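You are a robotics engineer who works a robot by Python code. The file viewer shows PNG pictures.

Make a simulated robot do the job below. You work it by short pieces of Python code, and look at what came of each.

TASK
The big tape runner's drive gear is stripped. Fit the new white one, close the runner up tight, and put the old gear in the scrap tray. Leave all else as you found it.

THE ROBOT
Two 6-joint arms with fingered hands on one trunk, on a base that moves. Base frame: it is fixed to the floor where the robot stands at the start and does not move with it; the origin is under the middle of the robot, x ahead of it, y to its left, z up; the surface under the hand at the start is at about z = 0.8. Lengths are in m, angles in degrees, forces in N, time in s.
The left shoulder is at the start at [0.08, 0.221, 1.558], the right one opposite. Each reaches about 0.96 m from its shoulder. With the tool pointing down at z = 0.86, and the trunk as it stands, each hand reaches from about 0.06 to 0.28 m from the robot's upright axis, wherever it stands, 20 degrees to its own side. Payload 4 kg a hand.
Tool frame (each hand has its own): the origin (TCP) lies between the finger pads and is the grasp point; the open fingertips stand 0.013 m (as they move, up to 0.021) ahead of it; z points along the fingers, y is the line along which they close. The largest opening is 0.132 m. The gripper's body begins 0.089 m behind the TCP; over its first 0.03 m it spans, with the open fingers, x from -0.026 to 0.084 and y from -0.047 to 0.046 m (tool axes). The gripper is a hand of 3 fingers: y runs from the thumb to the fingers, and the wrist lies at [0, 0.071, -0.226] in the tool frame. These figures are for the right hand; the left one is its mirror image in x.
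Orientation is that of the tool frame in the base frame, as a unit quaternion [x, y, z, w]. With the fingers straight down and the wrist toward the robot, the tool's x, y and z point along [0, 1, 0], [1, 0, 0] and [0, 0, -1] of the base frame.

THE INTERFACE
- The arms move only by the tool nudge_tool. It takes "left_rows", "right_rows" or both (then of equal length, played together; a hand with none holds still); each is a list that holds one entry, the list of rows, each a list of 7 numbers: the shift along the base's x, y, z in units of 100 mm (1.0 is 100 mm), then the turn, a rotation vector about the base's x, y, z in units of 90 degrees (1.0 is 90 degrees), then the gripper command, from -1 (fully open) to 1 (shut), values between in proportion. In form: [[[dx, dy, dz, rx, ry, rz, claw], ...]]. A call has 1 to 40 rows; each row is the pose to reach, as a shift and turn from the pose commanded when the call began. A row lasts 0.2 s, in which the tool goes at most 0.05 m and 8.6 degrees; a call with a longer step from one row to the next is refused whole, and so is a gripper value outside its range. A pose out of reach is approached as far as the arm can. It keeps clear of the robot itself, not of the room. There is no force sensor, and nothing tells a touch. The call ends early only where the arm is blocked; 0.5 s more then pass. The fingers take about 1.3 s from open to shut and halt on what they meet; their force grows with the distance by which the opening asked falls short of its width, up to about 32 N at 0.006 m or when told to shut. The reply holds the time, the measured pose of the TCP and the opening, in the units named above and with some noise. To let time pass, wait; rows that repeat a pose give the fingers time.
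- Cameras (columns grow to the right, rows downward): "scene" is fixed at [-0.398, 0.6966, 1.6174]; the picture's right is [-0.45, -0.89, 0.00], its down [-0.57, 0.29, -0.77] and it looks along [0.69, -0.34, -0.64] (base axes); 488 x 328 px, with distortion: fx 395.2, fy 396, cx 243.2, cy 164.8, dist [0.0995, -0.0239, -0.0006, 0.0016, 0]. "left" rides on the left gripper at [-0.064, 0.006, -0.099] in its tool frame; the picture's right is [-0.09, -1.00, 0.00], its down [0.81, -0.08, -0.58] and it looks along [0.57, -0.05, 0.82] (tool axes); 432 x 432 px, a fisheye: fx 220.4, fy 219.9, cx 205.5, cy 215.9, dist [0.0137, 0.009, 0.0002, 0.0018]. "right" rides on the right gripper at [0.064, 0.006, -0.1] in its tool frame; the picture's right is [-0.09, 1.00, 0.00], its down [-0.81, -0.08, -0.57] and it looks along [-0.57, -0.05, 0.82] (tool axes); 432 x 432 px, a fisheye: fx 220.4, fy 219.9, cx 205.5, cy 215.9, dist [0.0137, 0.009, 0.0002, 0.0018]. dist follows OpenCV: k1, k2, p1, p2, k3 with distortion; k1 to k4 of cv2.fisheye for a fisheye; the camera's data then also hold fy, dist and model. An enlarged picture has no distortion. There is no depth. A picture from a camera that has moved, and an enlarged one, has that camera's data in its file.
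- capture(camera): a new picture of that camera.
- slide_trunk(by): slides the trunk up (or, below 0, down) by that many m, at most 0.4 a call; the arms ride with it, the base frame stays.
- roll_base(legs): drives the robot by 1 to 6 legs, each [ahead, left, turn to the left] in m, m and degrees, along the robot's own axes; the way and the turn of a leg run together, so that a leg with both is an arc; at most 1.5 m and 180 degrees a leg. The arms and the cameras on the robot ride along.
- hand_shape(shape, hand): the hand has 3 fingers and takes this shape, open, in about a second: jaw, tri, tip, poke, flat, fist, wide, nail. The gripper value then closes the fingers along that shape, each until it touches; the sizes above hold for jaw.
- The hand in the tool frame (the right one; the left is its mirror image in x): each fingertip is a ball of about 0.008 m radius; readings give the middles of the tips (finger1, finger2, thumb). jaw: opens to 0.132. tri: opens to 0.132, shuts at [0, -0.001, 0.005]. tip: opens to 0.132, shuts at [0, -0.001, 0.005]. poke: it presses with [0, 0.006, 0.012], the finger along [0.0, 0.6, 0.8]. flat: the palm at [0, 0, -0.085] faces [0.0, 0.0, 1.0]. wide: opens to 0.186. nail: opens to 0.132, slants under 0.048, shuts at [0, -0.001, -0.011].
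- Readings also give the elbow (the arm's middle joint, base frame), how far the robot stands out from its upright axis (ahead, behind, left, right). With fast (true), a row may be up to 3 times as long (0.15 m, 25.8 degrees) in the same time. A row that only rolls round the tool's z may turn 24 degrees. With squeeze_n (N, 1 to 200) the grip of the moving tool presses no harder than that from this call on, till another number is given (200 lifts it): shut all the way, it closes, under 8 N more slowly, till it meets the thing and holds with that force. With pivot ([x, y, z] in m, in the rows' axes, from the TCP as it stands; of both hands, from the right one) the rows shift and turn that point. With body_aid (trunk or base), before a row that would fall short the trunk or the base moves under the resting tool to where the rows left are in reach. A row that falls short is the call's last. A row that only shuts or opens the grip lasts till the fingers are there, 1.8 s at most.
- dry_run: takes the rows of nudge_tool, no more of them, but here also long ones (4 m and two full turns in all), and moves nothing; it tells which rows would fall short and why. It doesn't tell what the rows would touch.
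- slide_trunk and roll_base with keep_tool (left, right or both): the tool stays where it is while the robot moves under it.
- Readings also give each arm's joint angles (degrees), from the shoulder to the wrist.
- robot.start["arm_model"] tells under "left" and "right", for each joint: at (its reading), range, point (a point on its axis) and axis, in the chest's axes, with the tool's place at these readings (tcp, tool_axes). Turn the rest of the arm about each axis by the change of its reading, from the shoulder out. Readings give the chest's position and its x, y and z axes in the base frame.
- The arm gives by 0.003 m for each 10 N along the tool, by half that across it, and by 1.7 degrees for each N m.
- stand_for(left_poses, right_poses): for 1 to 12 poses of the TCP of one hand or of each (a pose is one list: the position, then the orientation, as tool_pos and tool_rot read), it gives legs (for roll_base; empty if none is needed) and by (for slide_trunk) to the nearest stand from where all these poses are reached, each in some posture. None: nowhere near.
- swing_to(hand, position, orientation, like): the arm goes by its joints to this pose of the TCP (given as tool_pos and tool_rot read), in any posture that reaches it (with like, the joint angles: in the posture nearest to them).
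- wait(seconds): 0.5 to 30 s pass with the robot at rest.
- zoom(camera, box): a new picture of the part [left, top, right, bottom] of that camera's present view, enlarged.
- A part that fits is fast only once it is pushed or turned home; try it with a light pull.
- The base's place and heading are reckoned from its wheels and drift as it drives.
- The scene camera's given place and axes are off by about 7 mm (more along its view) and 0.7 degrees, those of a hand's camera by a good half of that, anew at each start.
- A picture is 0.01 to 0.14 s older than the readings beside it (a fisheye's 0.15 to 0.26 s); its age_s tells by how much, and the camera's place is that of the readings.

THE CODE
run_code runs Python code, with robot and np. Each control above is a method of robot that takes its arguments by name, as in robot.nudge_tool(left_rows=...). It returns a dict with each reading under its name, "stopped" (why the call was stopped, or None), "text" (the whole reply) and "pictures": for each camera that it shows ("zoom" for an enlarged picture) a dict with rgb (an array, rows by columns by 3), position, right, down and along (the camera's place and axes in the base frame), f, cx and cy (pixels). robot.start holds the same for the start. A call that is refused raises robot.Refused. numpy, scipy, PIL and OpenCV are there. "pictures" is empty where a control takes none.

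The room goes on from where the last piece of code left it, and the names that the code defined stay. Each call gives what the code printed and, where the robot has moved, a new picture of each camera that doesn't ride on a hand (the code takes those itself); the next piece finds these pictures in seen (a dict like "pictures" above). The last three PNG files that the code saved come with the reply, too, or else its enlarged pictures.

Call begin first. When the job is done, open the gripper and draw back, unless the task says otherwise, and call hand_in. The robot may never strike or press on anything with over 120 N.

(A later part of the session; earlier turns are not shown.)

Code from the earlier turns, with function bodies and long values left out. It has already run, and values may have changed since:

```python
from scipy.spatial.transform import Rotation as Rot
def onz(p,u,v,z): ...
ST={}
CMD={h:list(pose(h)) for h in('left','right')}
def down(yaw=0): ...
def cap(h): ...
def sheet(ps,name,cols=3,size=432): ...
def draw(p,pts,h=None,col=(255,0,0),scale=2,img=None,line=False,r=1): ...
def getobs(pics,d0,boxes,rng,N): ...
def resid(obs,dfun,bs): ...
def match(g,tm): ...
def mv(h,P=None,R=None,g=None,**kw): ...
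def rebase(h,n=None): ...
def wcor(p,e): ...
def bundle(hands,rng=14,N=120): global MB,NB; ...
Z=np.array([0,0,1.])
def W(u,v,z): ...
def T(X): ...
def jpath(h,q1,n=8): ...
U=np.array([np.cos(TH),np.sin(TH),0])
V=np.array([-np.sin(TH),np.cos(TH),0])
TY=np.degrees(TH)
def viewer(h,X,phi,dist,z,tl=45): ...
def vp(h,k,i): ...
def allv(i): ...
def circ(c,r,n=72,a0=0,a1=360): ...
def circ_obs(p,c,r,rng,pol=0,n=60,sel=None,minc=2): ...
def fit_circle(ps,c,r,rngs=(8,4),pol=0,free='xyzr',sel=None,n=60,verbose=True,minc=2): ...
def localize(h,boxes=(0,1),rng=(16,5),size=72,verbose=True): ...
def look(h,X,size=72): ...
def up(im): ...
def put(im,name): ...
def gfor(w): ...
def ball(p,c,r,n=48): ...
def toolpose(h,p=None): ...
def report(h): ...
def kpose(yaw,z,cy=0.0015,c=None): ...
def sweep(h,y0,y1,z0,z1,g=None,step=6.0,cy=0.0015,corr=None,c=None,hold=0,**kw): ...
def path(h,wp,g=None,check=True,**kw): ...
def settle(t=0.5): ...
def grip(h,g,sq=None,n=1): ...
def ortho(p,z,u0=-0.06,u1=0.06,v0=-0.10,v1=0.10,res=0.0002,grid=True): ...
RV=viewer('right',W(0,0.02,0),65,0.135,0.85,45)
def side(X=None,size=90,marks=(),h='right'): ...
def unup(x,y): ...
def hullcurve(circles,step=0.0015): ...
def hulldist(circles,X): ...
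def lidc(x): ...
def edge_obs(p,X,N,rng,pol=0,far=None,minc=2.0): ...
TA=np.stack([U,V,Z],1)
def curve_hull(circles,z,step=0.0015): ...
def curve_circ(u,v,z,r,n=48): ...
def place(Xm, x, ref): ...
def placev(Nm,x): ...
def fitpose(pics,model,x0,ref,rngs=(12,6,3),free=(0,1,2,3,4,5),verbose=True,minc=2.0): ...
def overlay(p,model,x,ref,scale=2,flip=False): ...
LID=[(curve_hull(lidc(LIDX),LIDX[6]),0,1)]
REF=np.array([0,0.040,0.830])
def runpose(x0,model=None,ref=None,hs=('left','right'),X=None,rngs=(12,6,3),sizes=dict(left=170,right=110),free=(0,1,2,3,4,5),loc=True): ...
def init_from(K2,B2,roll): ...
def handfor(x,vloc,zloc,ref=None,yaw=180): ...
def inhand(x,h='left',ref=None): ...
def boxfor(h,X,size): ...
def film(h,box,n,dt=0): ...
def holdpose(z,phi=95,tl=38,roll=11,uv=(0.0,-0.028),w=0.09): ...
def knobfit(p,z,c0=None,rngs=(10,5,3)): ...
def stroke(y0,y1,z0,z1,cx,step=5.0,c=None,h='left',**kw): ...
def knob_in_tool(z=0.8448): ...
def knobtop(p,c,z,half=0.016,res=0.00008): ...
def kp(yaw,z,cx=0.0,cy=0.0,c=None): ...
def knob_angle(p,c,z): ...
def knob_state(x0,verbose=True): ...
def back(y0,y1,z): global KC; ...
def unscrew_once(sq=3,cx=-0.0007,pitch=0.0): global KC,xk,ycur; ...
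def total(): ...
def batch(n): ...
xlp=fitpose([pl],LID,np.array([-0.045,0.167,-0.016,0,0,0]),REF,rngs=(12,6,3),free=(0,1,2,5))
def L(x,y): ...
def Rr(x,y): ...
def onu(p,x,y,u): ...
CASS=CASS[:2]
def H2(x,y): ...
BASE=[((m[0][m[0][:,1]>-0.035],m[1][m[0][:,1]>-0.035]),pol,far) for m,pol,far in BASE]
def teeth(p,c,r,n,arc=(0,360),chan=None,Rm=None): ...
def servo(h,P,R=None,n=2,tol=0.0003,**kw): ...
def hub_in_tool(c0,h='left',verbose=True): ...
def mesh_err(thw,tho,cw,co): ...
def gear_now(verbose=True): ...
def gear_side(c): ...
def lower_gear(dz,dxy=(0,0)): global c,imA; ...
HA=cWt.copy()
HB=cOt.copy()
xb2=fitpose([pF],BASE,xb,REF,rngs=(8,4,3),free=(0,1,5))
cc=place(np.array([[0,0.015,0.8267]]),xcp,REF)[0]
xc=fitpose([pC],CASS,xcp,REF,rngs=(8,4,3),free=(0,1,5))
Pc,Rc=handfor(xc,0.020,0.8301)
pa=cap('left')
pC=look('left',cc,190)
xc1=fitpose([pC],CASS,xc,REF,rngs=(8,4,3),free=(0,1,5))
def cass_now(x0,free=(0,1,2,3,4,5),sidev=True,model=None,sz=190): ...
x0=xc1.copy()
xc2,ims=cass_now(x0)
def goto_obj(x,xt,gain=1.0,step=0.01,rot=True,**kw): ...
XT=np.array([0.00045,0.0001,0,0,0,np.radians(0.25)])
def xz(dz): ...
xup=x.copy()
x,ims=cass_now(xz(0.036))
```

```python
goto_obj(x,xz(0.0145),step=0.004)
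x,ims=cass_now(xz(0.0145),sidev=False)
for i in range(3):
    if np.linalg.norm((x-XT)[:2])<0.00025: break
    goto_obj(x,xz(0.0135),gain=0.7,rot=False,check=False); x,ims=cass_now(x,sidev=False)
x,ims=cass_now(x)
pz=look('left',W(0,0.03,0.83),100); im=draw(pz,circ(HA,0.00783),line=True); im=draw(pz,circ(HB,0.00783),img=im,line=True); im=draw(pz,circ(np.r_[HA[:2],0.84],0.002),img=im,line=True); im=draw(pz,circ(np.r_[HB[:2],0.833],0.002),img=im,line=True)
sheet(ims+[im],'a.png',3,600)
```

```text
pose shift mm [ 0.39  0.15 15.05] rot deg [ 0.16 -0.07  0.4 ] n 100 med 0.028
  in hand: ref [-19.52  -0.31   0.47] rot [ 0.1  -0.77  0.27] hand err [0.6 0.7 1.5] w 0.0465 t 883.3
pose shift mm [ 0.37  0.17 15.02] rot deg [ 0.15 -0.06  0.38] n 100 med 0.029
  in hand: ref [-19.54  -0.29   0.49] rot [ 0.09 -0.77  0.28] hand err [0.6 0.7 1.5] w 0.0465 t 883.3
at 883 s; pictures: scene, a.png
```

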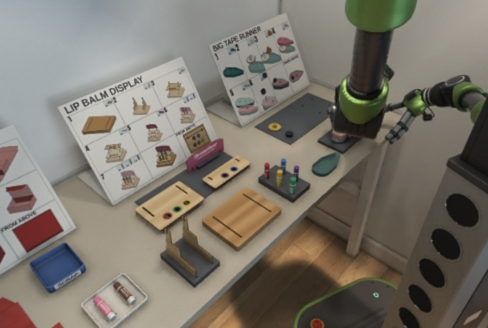

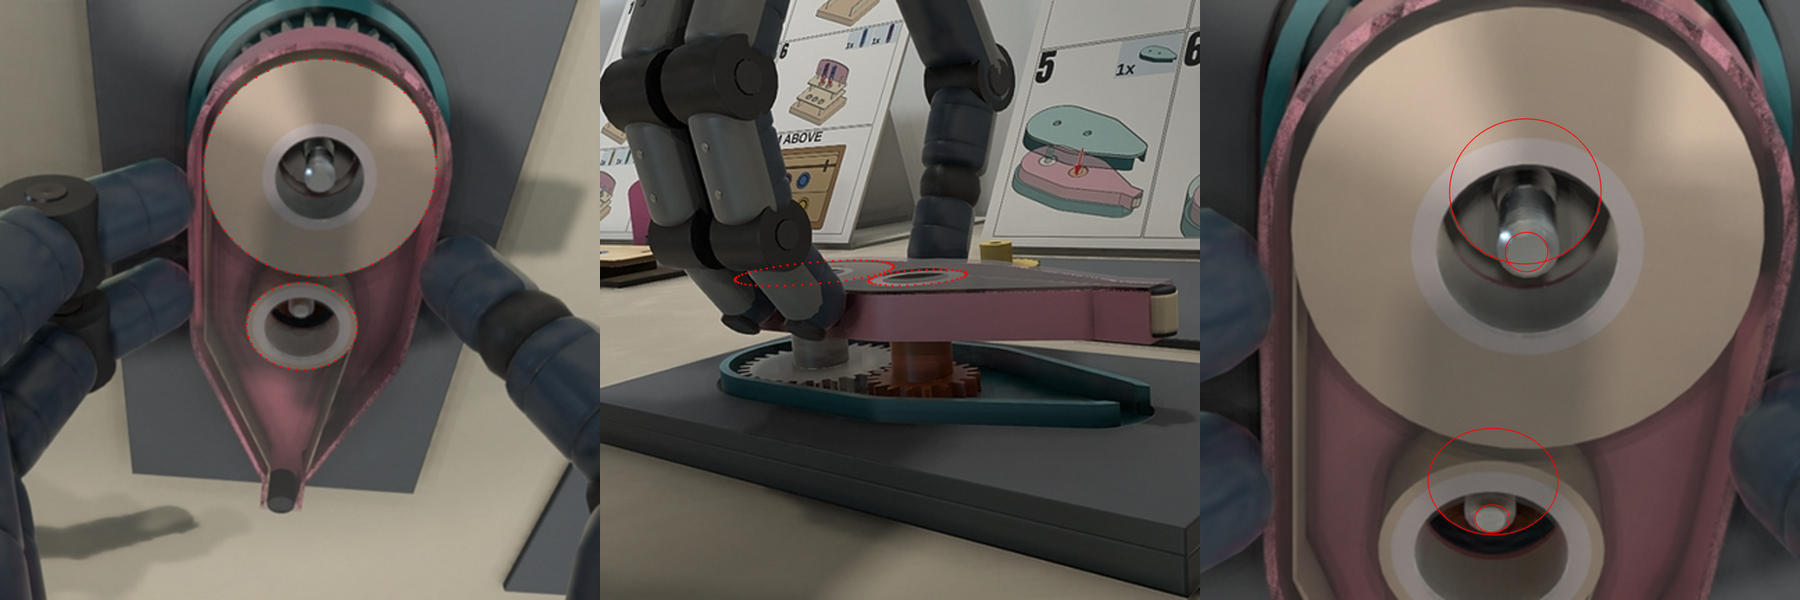

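```python
def lower_obj(dz,fn=cass_now,gain=0.5,**kw):
    global x,ims
    e=np.clip((XT-x)[:2],-0.0006,0.0006)*gain
    mv('left',CMD['left'][0]-Z*dz+U*e[0]+V*e[1],step=0.001,quiet=True,check=False); settle()
    x0=x.copy(); x0[2]-=dz; xn,ims=fn(x0,**kw)
    ok=abs(xn[2]-x0[2])<0.0011 and np.abs(xn[3:5]-x0[3:5]).max()<np.radians(0.8); x=xn; return ok
for dz in (0.003,0.002,0.003,0.003):
    if not lower_obj(dz,sidev=False): print('check'); break
x,ims=cass_now(x)
sheet(ims,'a.png',2,800)
```

```text
pose shift mm [ 0.93  0.19 12.88] rot deg [ 0.23 -0.01 -0.12] n 100 med 0.028
  in hand: ref [-19.53  -0.3    0.48] rot [ 0.1  -0.77  0.26] hand err [0.9 0.8 2.3] w 0.0465 t 884.9
pose shift mm [ 0.64 -0.28 10.98] rot deg [ 0.23  0.01 -0.09] n 100 med 0.033
  in hand: ref [-19.52  -0.3    0.47] rot [ 0.06 -0.77  0.25] hand err [0.9 0.3 2.4] w 0.0465 t 886.2
pose shift mm [0.31 0.27 6.91] rot deg [ 0.28  0.03 -0.09] n 100 med 0.029
  in hand: ref [-19.54  -0.31   0.42] rot [ 0.05 -0.82  0.26] hand err [0.7 0.7 1.3] w 0.0465 t 888.2
pose shift mm [-0.02 -0.28  3.6 ] rot deg [ 0.28  0.02 -0.09] n 99 med 0.024
  in hand: ref [-19.54  -0.29   0.43] rot [ 0.06 -0.82  0.26] hand err [0.3 0.2 1. ] w 0.0465 t 889.8
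pose shift mm [-0.01 -0.26  3.58] rot deg [ 0.25  0.05 -0.1 ] n 100 med 0.028
  in hand: ref [-19.56  -0.3    0.44] rot [ 0.03 -0.8   0.27] hand err [0.3 0.2 0.9] w 0.0465 t 889.8
at 890 s; pictures: scene, a.png
```

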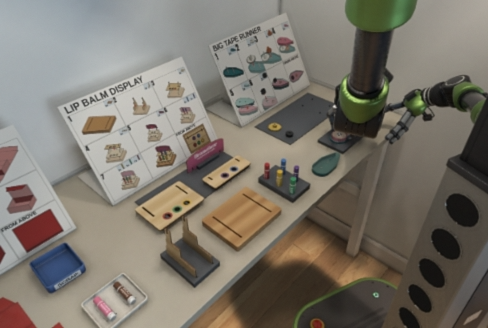

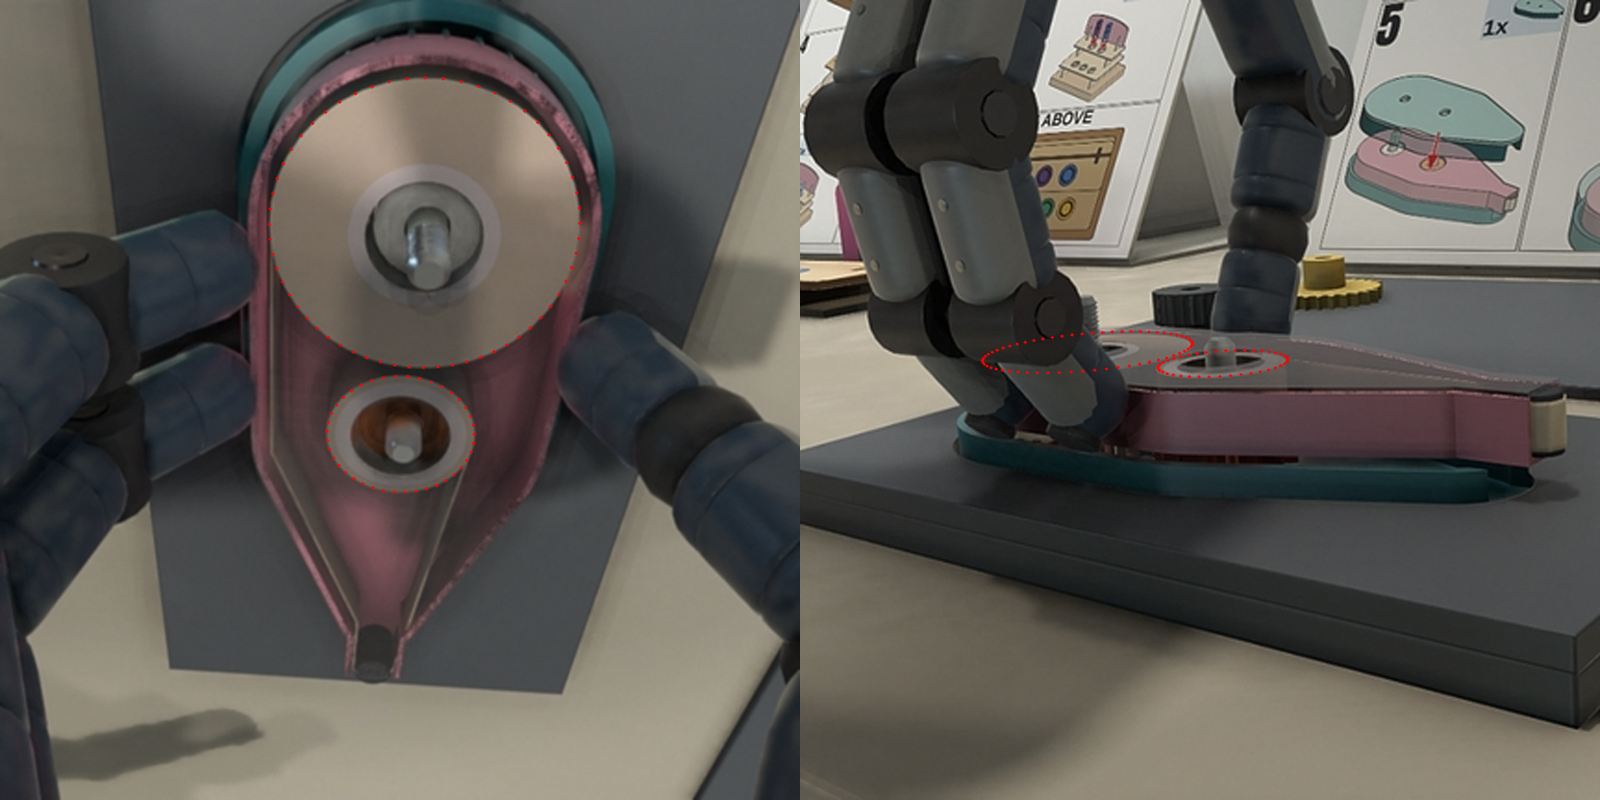

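```python
lower_obj(0.0017,sidev=False)
grip('left',gfor(0.062),3)
mv('left',CMD['left'][0]+Z*0.03,step=0.008,quiet=True)
mv('left',W(0.003,-0.022,0.872),down(TY+180),g=gfor(0.085)); settle()
x,ims=cass_now(xz(0.0),sz=170)
pr=look('right',W(0,0.0,0.82),120)
xc_home=fitpose([look('left',W(0,0.015,0.8267),150),pr],CASS,x,REF,rngs=(5,3))
sheet([ims[0],overlay(pr,CASS,xc_home,REF,flip=True)],'a.png',2,864)
```

```text
pose shift mm [0.67 0.23 2.72] rot deg [ 0.26  0.04 -0.07] n 100 med 0.028
  in hand: ref [-19.54  -0.33   0.42] rot [ 0.05 -0.82  0.25] hand err [0.7 0.5 1.8] w 0.0465 t 890.8
left grip 0.0612 [[-0.0119, 0.0392, 0.0047], [0.0123, 0.0396, 0.0048], [0.0001, -0.0402, 0.0037]] None
left at [ 0.4701 -0.1456  0.8727] err mm [0.5 0.1 0.7] rot err [0.22 0.12 0.14] w 0.0861 t 894.2
pose shift mm [0.6  0.74 0.48] rot deg [ 0.31 -0.23  0.04] n 100 med 0.036
  in hand: ref [-62.6    1.94  43.04] rot [ 0.31 -0.17  0.12] hand err [-0.2  0.   1.4] w 0.0861 t 894.7
pose shift mm [ 0.64  0.8  -0.02] rot deg [-0.15  0.23  0.01] n 195 med 0.063
at 895 s; pictures: scene, a.png
```

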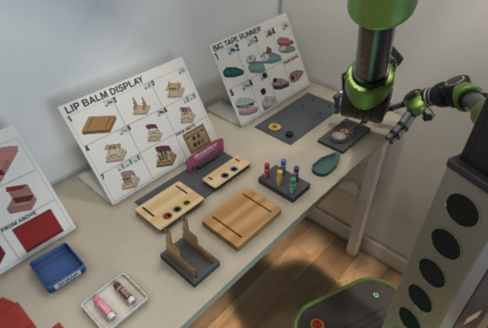

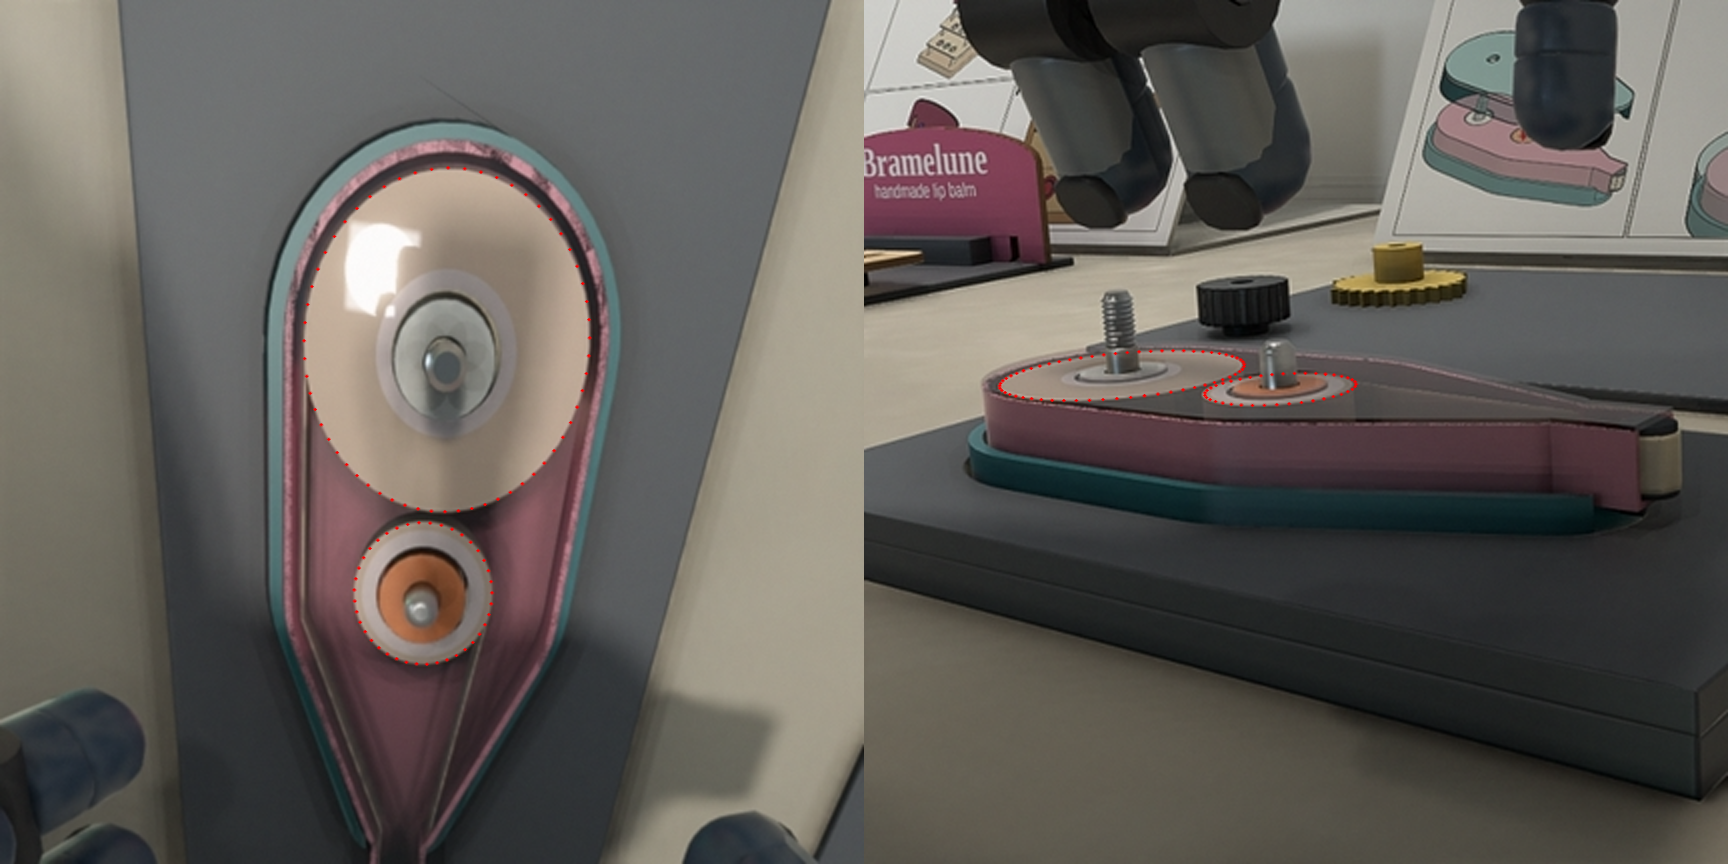

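```python
pA=look('left',W(0,0.04,0.84),30); pB=look('left',W(0,0.0035,0.833),30)
cA2,rA2=fit_circle([pA],np.r_[HA[:2],0.84],0.002,rngs=(14,8,4),free='xyr')
cB2,rB2=fit_circle([pB],np.r_[HB[:2],0.833],0.003,rngs=(14,8,4),free='xyr')
pF=look('left',W(0,0.01,0.82),170)
xb2=fitpose([pF],BASE[:1],xb2,REF,rngs=(5,3),free=(0,1,5))
i1=draw(pA,circ(cA2,rA2),line=True); i2=draw(pB,circ(cB2,rB2),line=True)
for (Xm,Nm),pol,far in LID: print(len(Xm),Xm.min(0),Xm.max(0),pol,far)
mv('left',W(-0.044,0.122,0.872),down(TY+180),g=gfor(0.072)); settle()
localize('left'); report('left')
cl=place(np.array([[0,0.015,0.8302]]),xlp,REF)[0]
pL=look('left',cl,190)
xl=fitpose([pL],LID,xlp,REF,rngs=(8,4,3),free=(0,1,5))
sheet([i1,i2,overlay(pL,LID,xl,REF)],'a.png',3,600)
```

```text
circle [ 0.4455 -0.0887  0.84  ] uv [  0.56  39.86 840.  ] r 1.97 n 57 med 0.007
circle [ 0.4586 -0.1217  0.833 ] uv [  1.17   4.29 833.  ] r 2.31 n 42 med 0.09
pose shift mm [0.54 0.1  0.  ] rot deg [ 0.    0.   -1.36] n 146 med 0.111
206 [-0.0289 -0.0588  0.8302] [0.0289 0.0688 0.8302] 0 1
left at [ 0.3766 -0.0259  0.8752] err mm [1.8 1.6 3.2] rot err [0.07 0.09 0.14] w 0.0722 t 896.5
loc left edges 17 e [-0.28 -1.22 -0.22  0.97 -1.83  0.7 ] med mrad 0.12
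left seen uvz [-43.28 121.96 875.16] seen-cmd mm (uvz) [ 0.72 -0.04  3.16] rot [0.09 0.13 0.16]
pose shift mm [-43.89 167.29 -16.86] rot deg [0.   0.   0.24] n 205 med 0.085
at 897 s; pictures: scene, a.png
```

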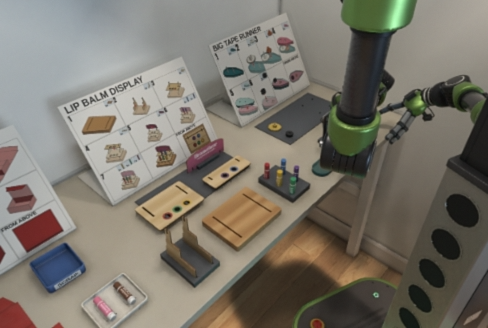

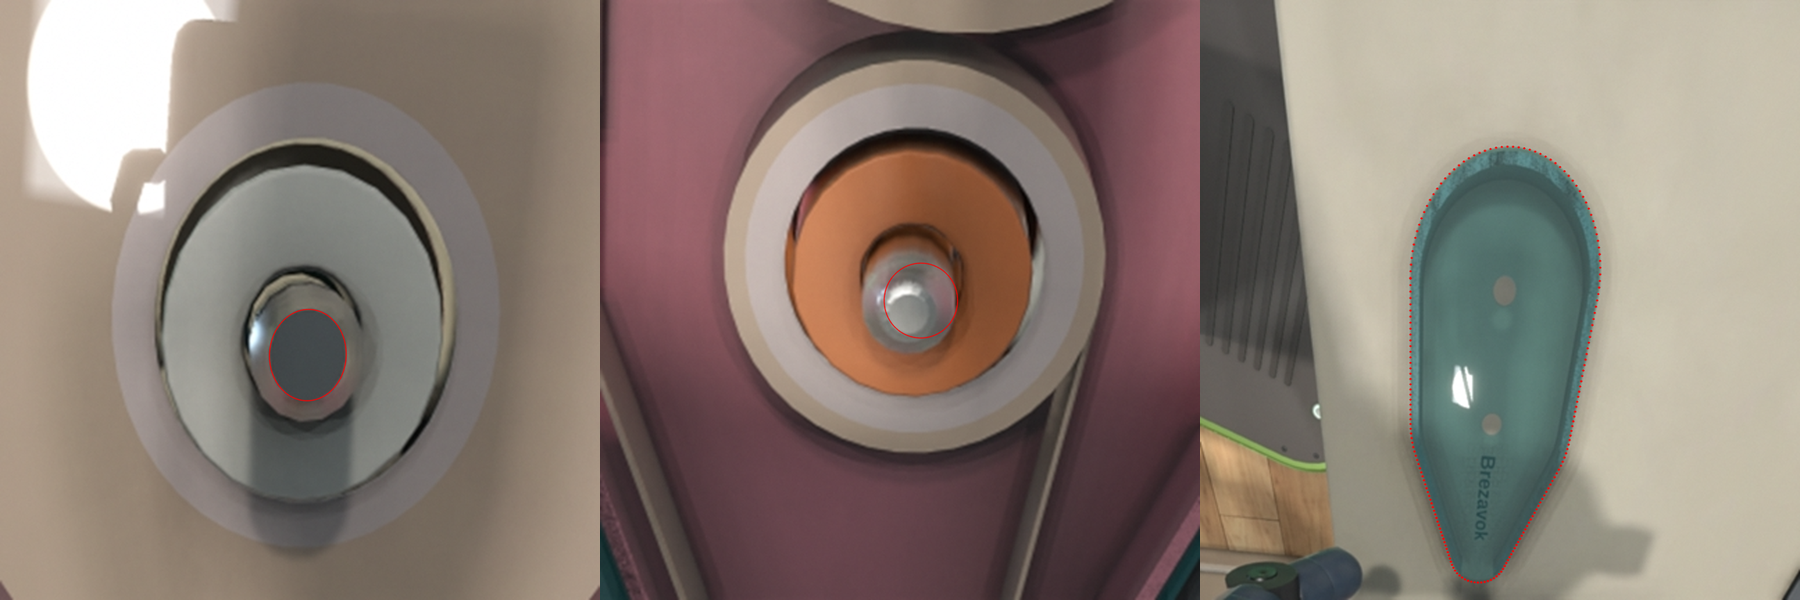

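```python
cB2,rB2=fit_circle([pB],np.ravel(onz(pB,308*432/600,313*432/600,0.833)),0.0012,rngs=(4,3),free='xyr')
hs=[];ims=[]
for v in (0.04,0.0035):
    c0=place(np.array([[0,v,0.8302]]),xl,REF)[0]; ph=look('left',c0,30)
    c_,r_=fit_circle([ph],c0,0.0034,rngs=(14,8,4),free='xyr'); hs.append(c_); print('   vs model',((c_-c0)@TA*1000).round(2)); ims.append(draw(ph,circ(c_,r_),line=True))
print('hole distance',np.linalg.norm(hs[0]-hs[1]),'post distance',np.linalg.norm((cA2-cB2)[:2]))
sheet(ims+[draw(pB,circ(cB2,rB2),line=True)],'a.png',3,600)
```

```text
circle [ 0.4583 -0.1228  0.833 ] uv [  0.5   3.4 833. ] r 1.24 n 56 med 0.031
circle [0.3451 0.0522 0.8133] uv [-43.77 207.07 813.34] r 3.46 n 60 med 0.016
   vs model [ 0.12 -0.23  0.  ]
circle [0.3581 0.0183 0.8133] uv [-43.52 170.78 813.34] r 3.38 n 60 med 0.048
   vs model [ 0.22 -0.02  0.  ]
hole distance 0.0362907119461655 post distance 0.03646096044657259
at 897 s; pictures: a.png
```

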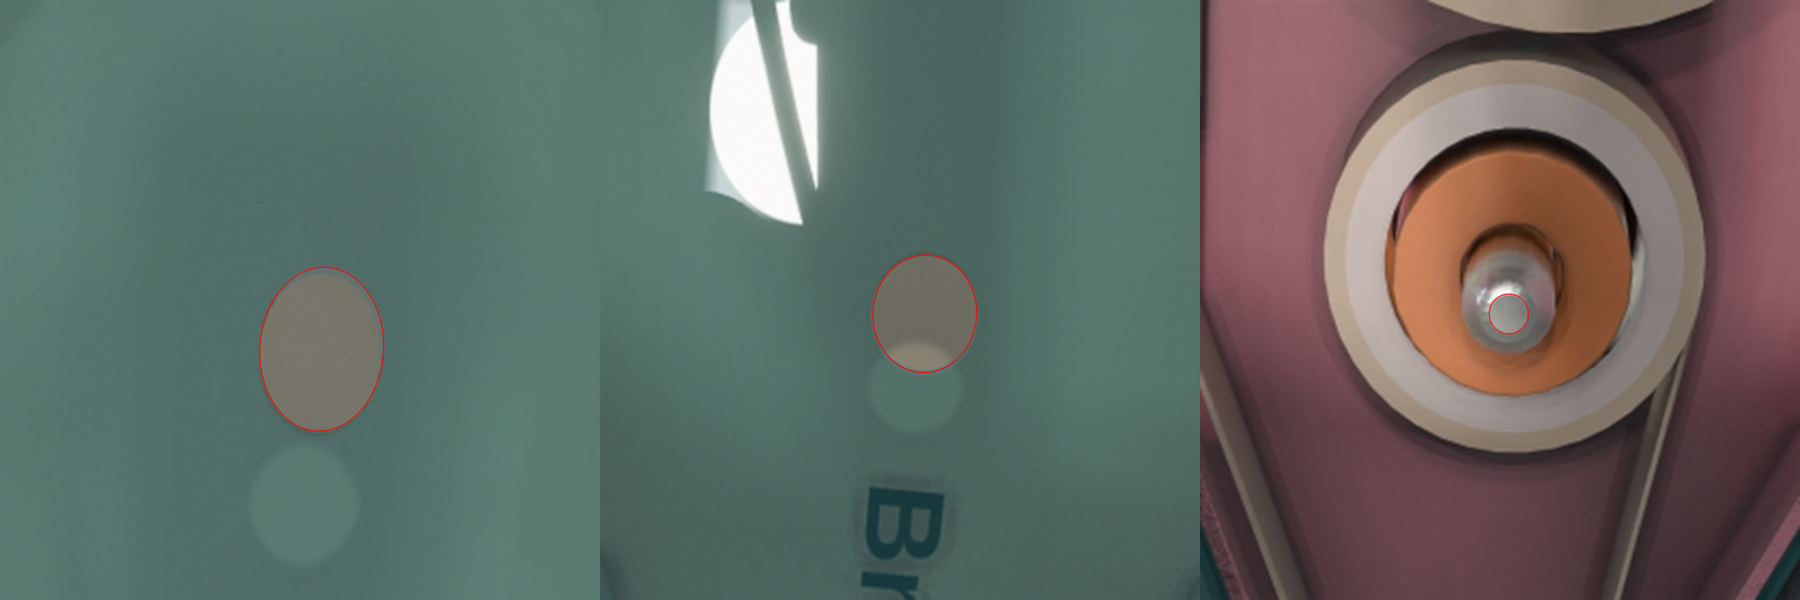

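```python
Pl,Rl=handfor(xl,0.018,0.8325); print(T(Pl))
mv('left',np.r_[Pl[:2],0.845]-U*0.0007,Rl,quiet=True)
mv('left',Pl+Z*0.005-U*0.0007,step=0.008,quiet=True)
servo('left',Pl+Z*0.006,n=1)
P,R=toolpose('left')
mv('left',CMD['left'][0]-Z*(P[2]-Pl[2]),step=0.002); settle()
localize('left'); report('left')
pa=cap('left')
grip('left',1,3); settle()
localize('left'); report('left')
pC=look('left',cl,200); xl1=fitpose([pC],LID,xl,REF,rngs=(8,4,3),free=(0,1,5)); inhand(xl1)
sheet([pa,overlay(pC,LID,xl1,REF)],'a.png',2,800)
```

```text
[-0.0438  0.1853  0.8156]
servo left-over uvz [0.02 0.68 0.18]
left at [0.3524 0.0326 0.8162] err mm [0.9 0.3 2.6] rot err [0.04 0.25 0.31] w 0.0722 t 903.1
loc left edges 6 e [-0.42 -0.03 -0.06  0.64 -1.97 -0.67] med mrad 0.09
left seen uvz [-43.97 185.67 816.1 ] seen-cmd mm (uvz) [ 0.79 -0.48  2.46] rot [-0.    0.16  0.4 ]
left grip 0.0557 [[-0.0121, 0.0367, 0.0052], [0.0114, 0.0345, 0.0054], [-0.0004, -0.0366, 0.0034]] None
loc left edges 6 e [-0.36 -0.03  0.04  0.52 -1.76 -0.67] med mrad 0.14
left seen uvz [-43.96 185.65 816.1 ] seen-cmd mm (uvz) [ 0.81 -0.5   2.46] rot [-0.01  0.17  0.39]
pose shift mm [-43.63 166.95 -16.86] rot deg [0.   0.   0.46] n 156 med 0.112
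  in hand: ref [-21.3   -0.58   2.97] rot [0.16 0.05 0.18] hand err [ 0.8 -0.5  2.5] w 0.0555 t 905.4
at 905 s; pictures: scene, a.png
```

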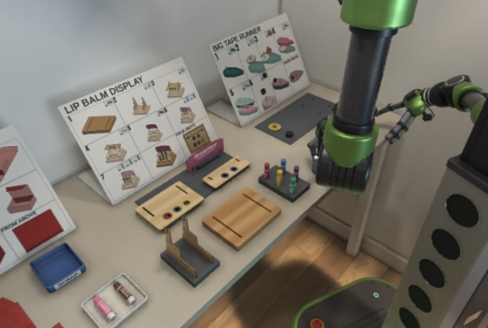

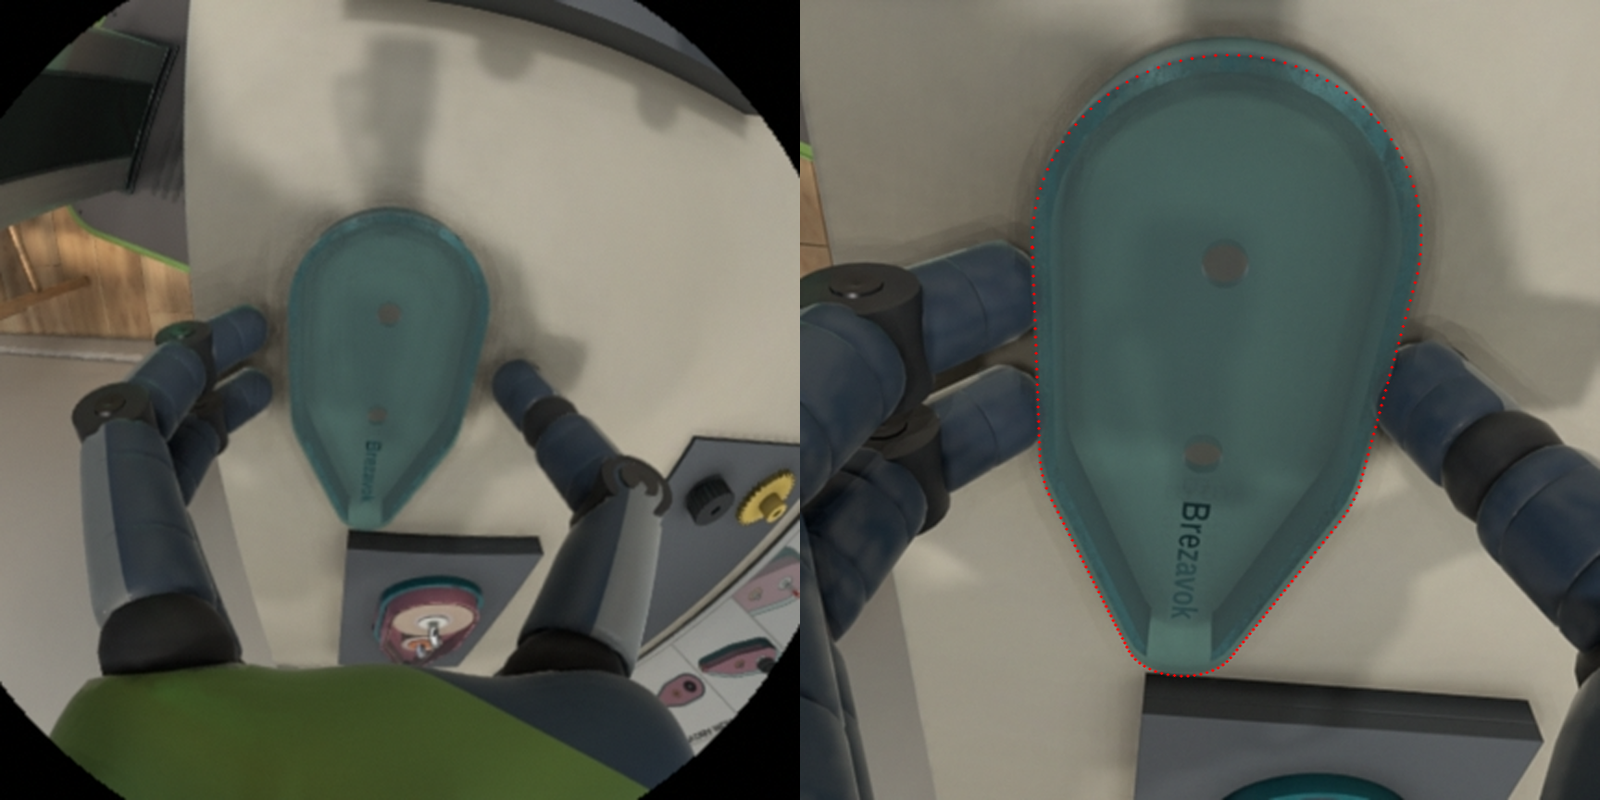

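```python
def ring(u,v,z,r,n=24):
    a=np.linspace(0,2*np.pi,n,endpoint=False); N=np.stack([np.cos(a),np.sin(a),0*a],1); return np.array([u,v,z])+r*N,N
mv('left',CMD['left'][0]+Z*0.006,step=0.0015,quiet=True); settle()
def lid_now(x0,sidev=True,free=(0,1,2,3,4,5)):
    localize('left',verbose=False); localize('right',verbose=False)
    cc=place(np.array([[0,0.012,0.8302]]),x0,REF)[0]
    pC=look('left',cc,200); x=fitpose([pC],LID,x0,REF,rngs=(8,4,3),free=free,verbose=False)
    pr=look('right',place(np.array([[0,0.0,0.822]]),x,REF)[0],130 if x[1]<0.05 else 60)
    x2=fitpose([pC,pr],LID,x,REF,rngs=(4,3),free=free); 
    print('  top only',(x[:3]*1000).round(2),np.degrees(x[3:]).round(2)); inhand(x2)
    return x2,[overlay(pC,LID,x2,REF),overlay(pr,LID,x2,REF,flip=True)]
x0=xl1.copy(); x0[2]+=0.006
x,ims=lid_now(x0)
print(ST['left_grip_width'],ST['left_fingertips'])
sheet(ims,'a.png',2,864)
```

```text
pose shift mm [-44.16 167.91 -11.29] rot deg [ 0.41 -0.48  0.49] n 248 med 0.067
  top only [-44.15 167.76 -11.02] [ 0.72 -0.3   0.47]
  in hand: ref [-21.53  -0.4    2.43] rot [ 0.65 -0.4   0.1 ] hand err [0.4 0.2 1.5] w 0.0555 t 907.1
0.0555 [[-0.0121, 0.0367, 0.0052], [0.0123, 0.0358, 0.0049], [-0.0001, -0.0359, 0.004]]
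at 907 s; pictures: scene, a.png
```

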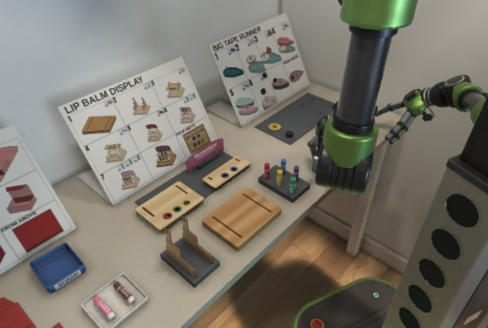

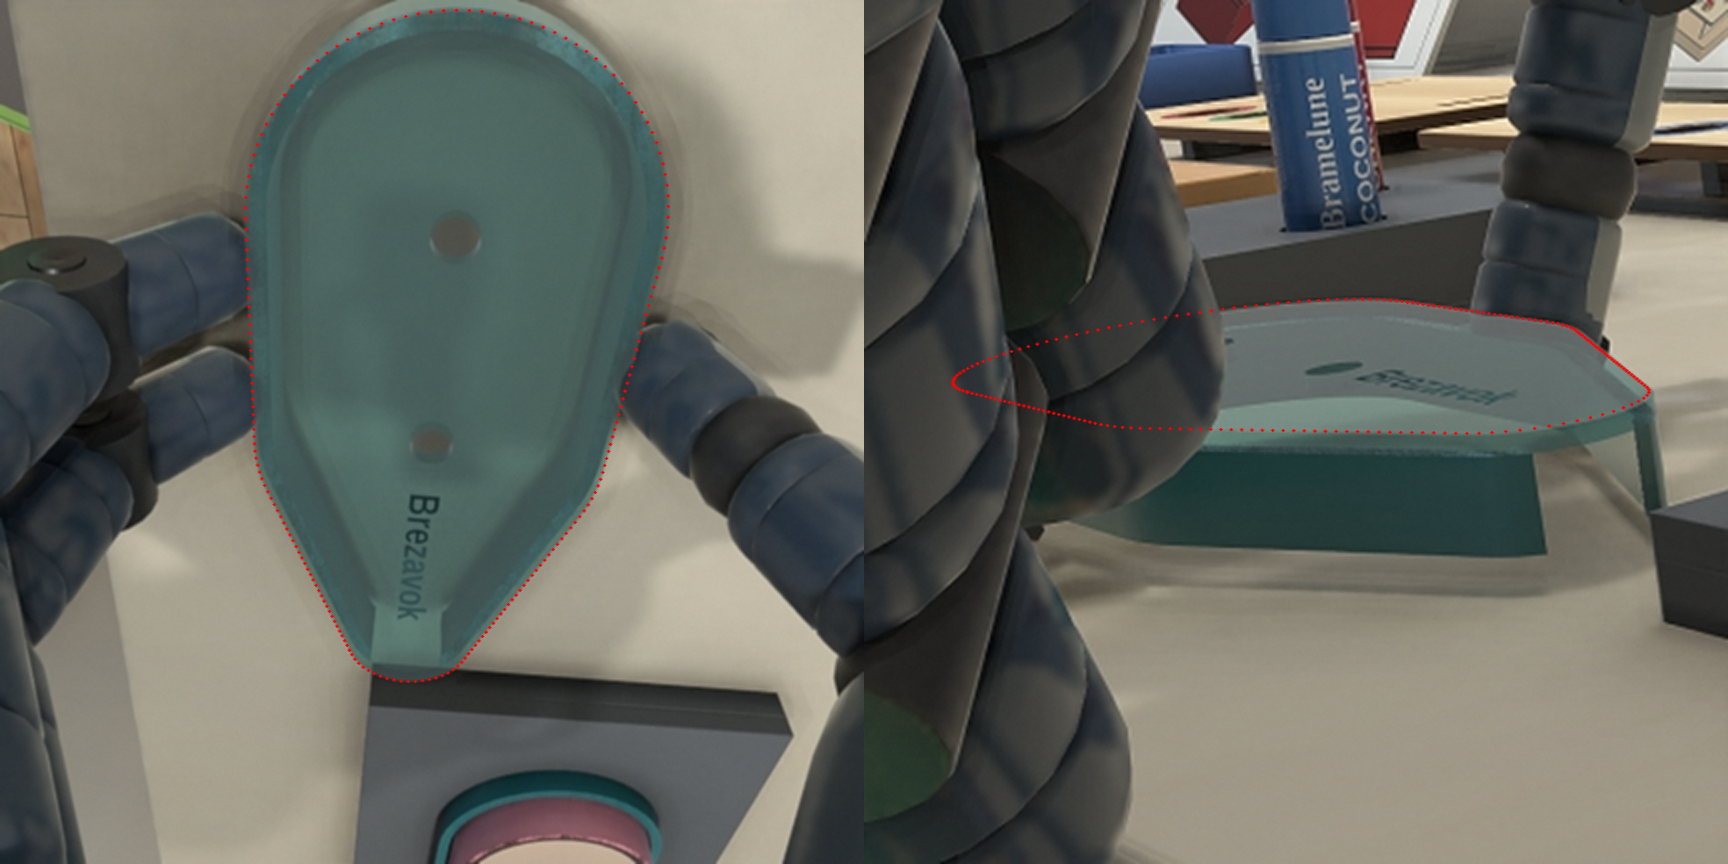

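```python
XT=np.array([0.0004,0.0,0,0,0,np.radians(-0.2)])
xup=x.copy(); xup[2]=0.036
goto_obj(x,xup,step=0.012)
goto_obj(xup,xz(0.036),step=0.02)
x,ims=lid_now(xz(0.035))
goto_obj(x,xz(0.0155),step=0.004)
x,ims=lid_now(xz(0.0155))
def holes_now(x):
    out=[];im=[]
    for v,cp in ((0.04,cA2),(0.0035,cB2)):
        c0=place(np.array([[0.00015,v-0.0001,0.8302]]),x,REF)[0]; ph=look('left',c0,36)
        i=draw(ph,circ(c0,0.0035),line=True); i=draw(ph,circ(cp,0.002 if v>0.02 else 0.00124),img=i,line=True,col=(0,255,0)); im.append(i)
    return im
sheet(ims+holes_now(x),'a.png',2,800)
```

```text
pose shift mm [ 0.74 -1.36 35.51] rot deg [ 0.7   0.75 -0.32] n 198 med 0.065
  top only [ 0.65 -1.52 35.66] [ 0.86 -0.41 -0.39]
  in hand: ref [-21.45  -0.47   2.13] rot [-0.3  -0.75  0.04] hand err [ 0.6 -1.1  0.6] w 0.0555 t 911.7
pose shift mm [ 0.58  0.41 16.5 ] rot deg [-0.05 -0.29 -0.3 ] n 185 med 0.062
  top only [ 0.51  0.3  16.61] [ 0.08 -1.09 -0.35]
  in hand: ref [-21.38  -0.45   2.08] rot [-0.05 -0.81  0.06] hand err [ 0.8 -0.6  1.6] w 0.0555 t 913.5
at 913 s; pictures: scene, a.png
```

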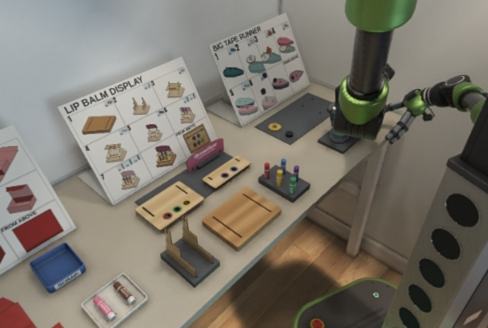

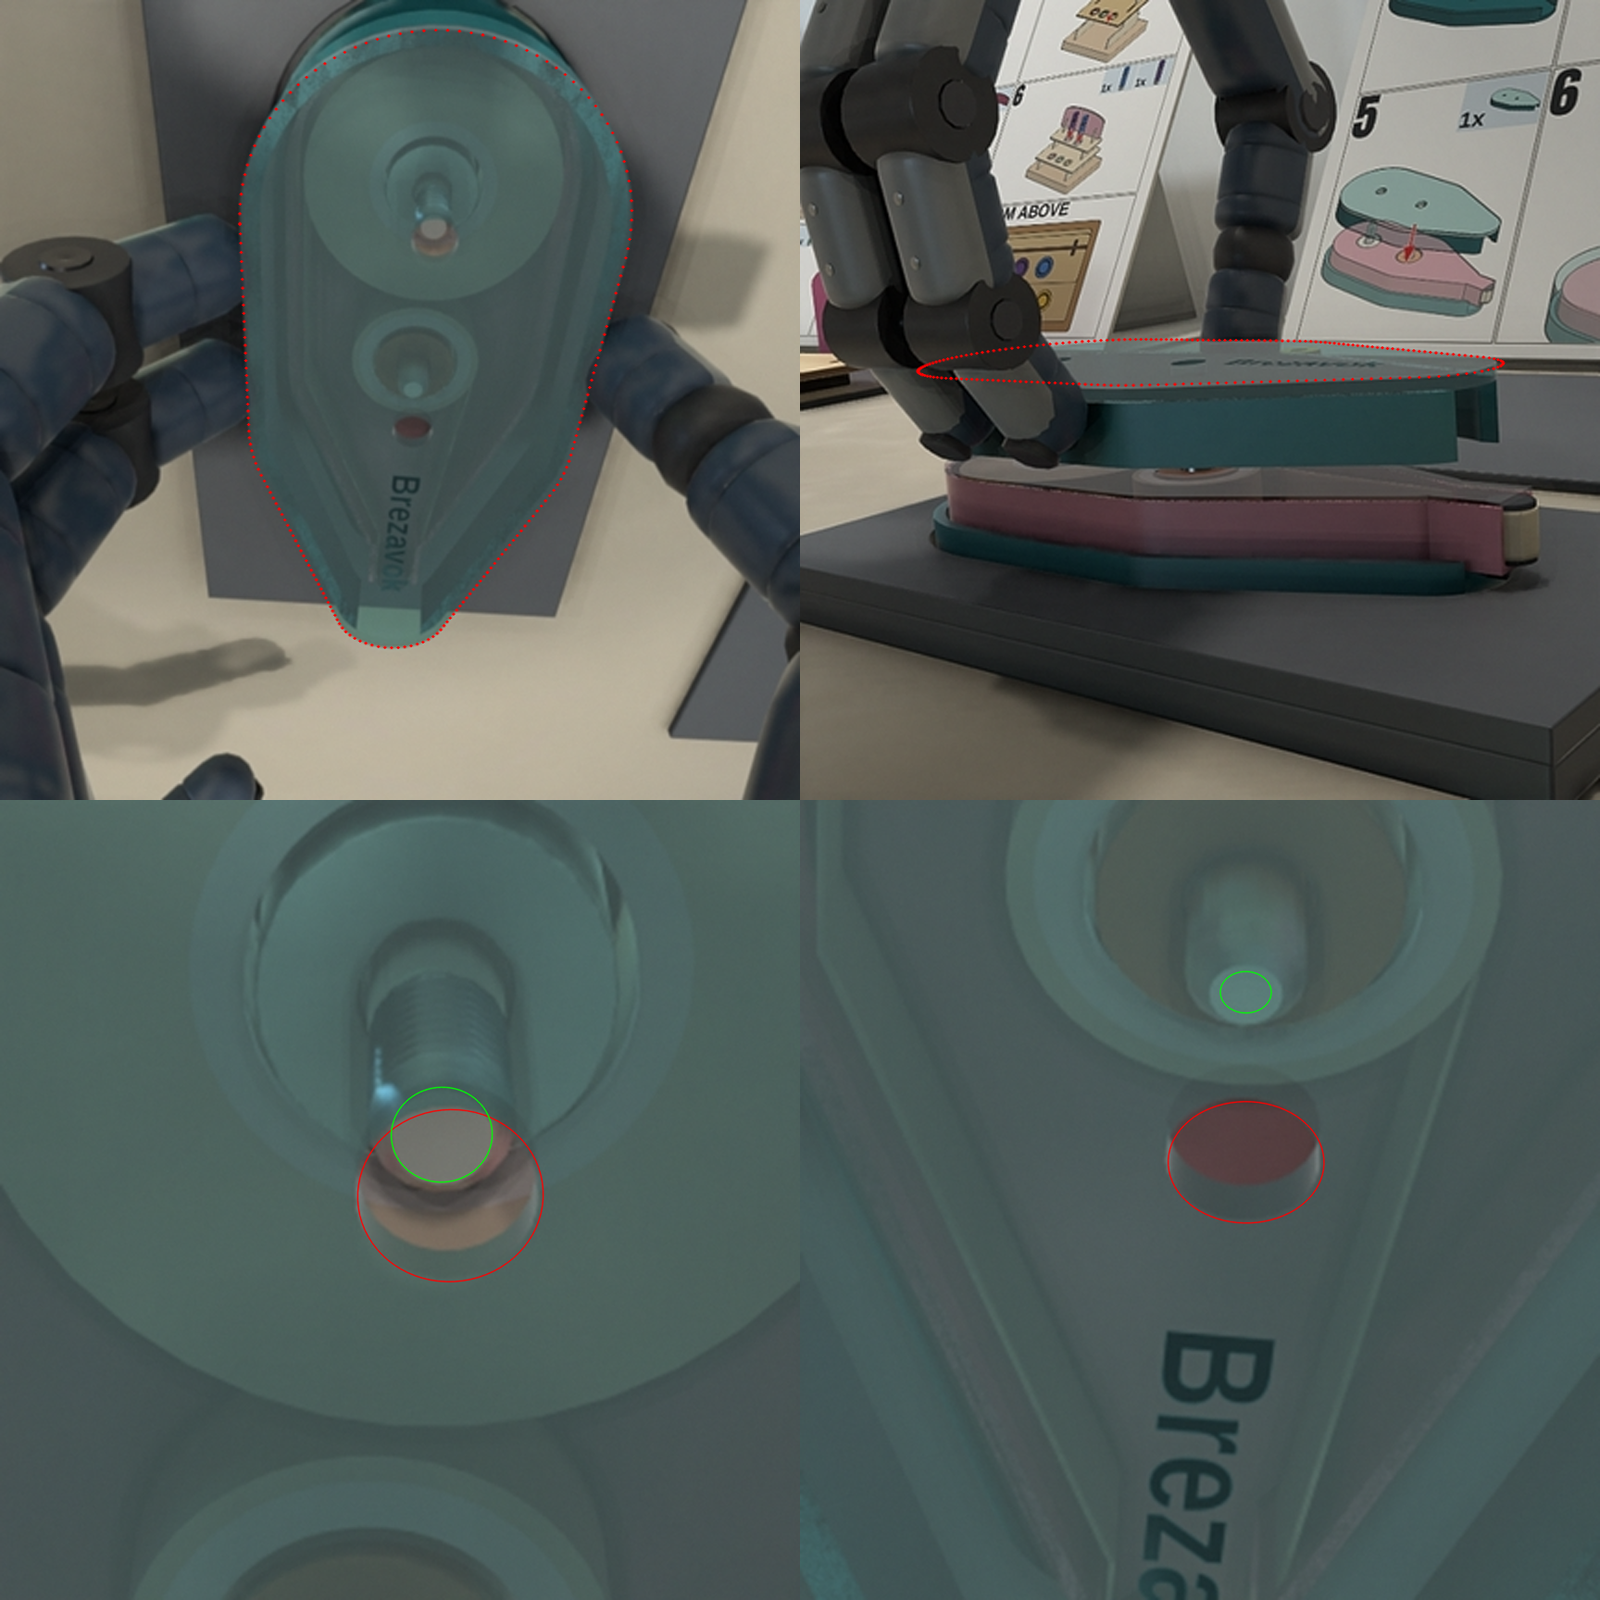

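```python
for dz in (0.002,0.002,0.002,0.003):
    if not lower_obj(dz,fn=lid_now,gain=0.7): print('check'); break
sheet(ims+holes_now(x),'a.png',2,800)
```

```text
pose shift mm [ 0.15  0.05 13.9 ] rot deg [ 0.02 -1.69 -0.36] n 175 med 0.07
  top only [ 0.18  0.03 13.9 ] [ 0.03 -1.38 -0.35]
  in hand: ref [-21.3   -0.3    1.99] rot [ 1.35 -0.89  0.12] hand err [ 0.6 -0.6  0.9] w 0.0555 t 914.9
check
at 915 s; pictures: scene, a.png
```

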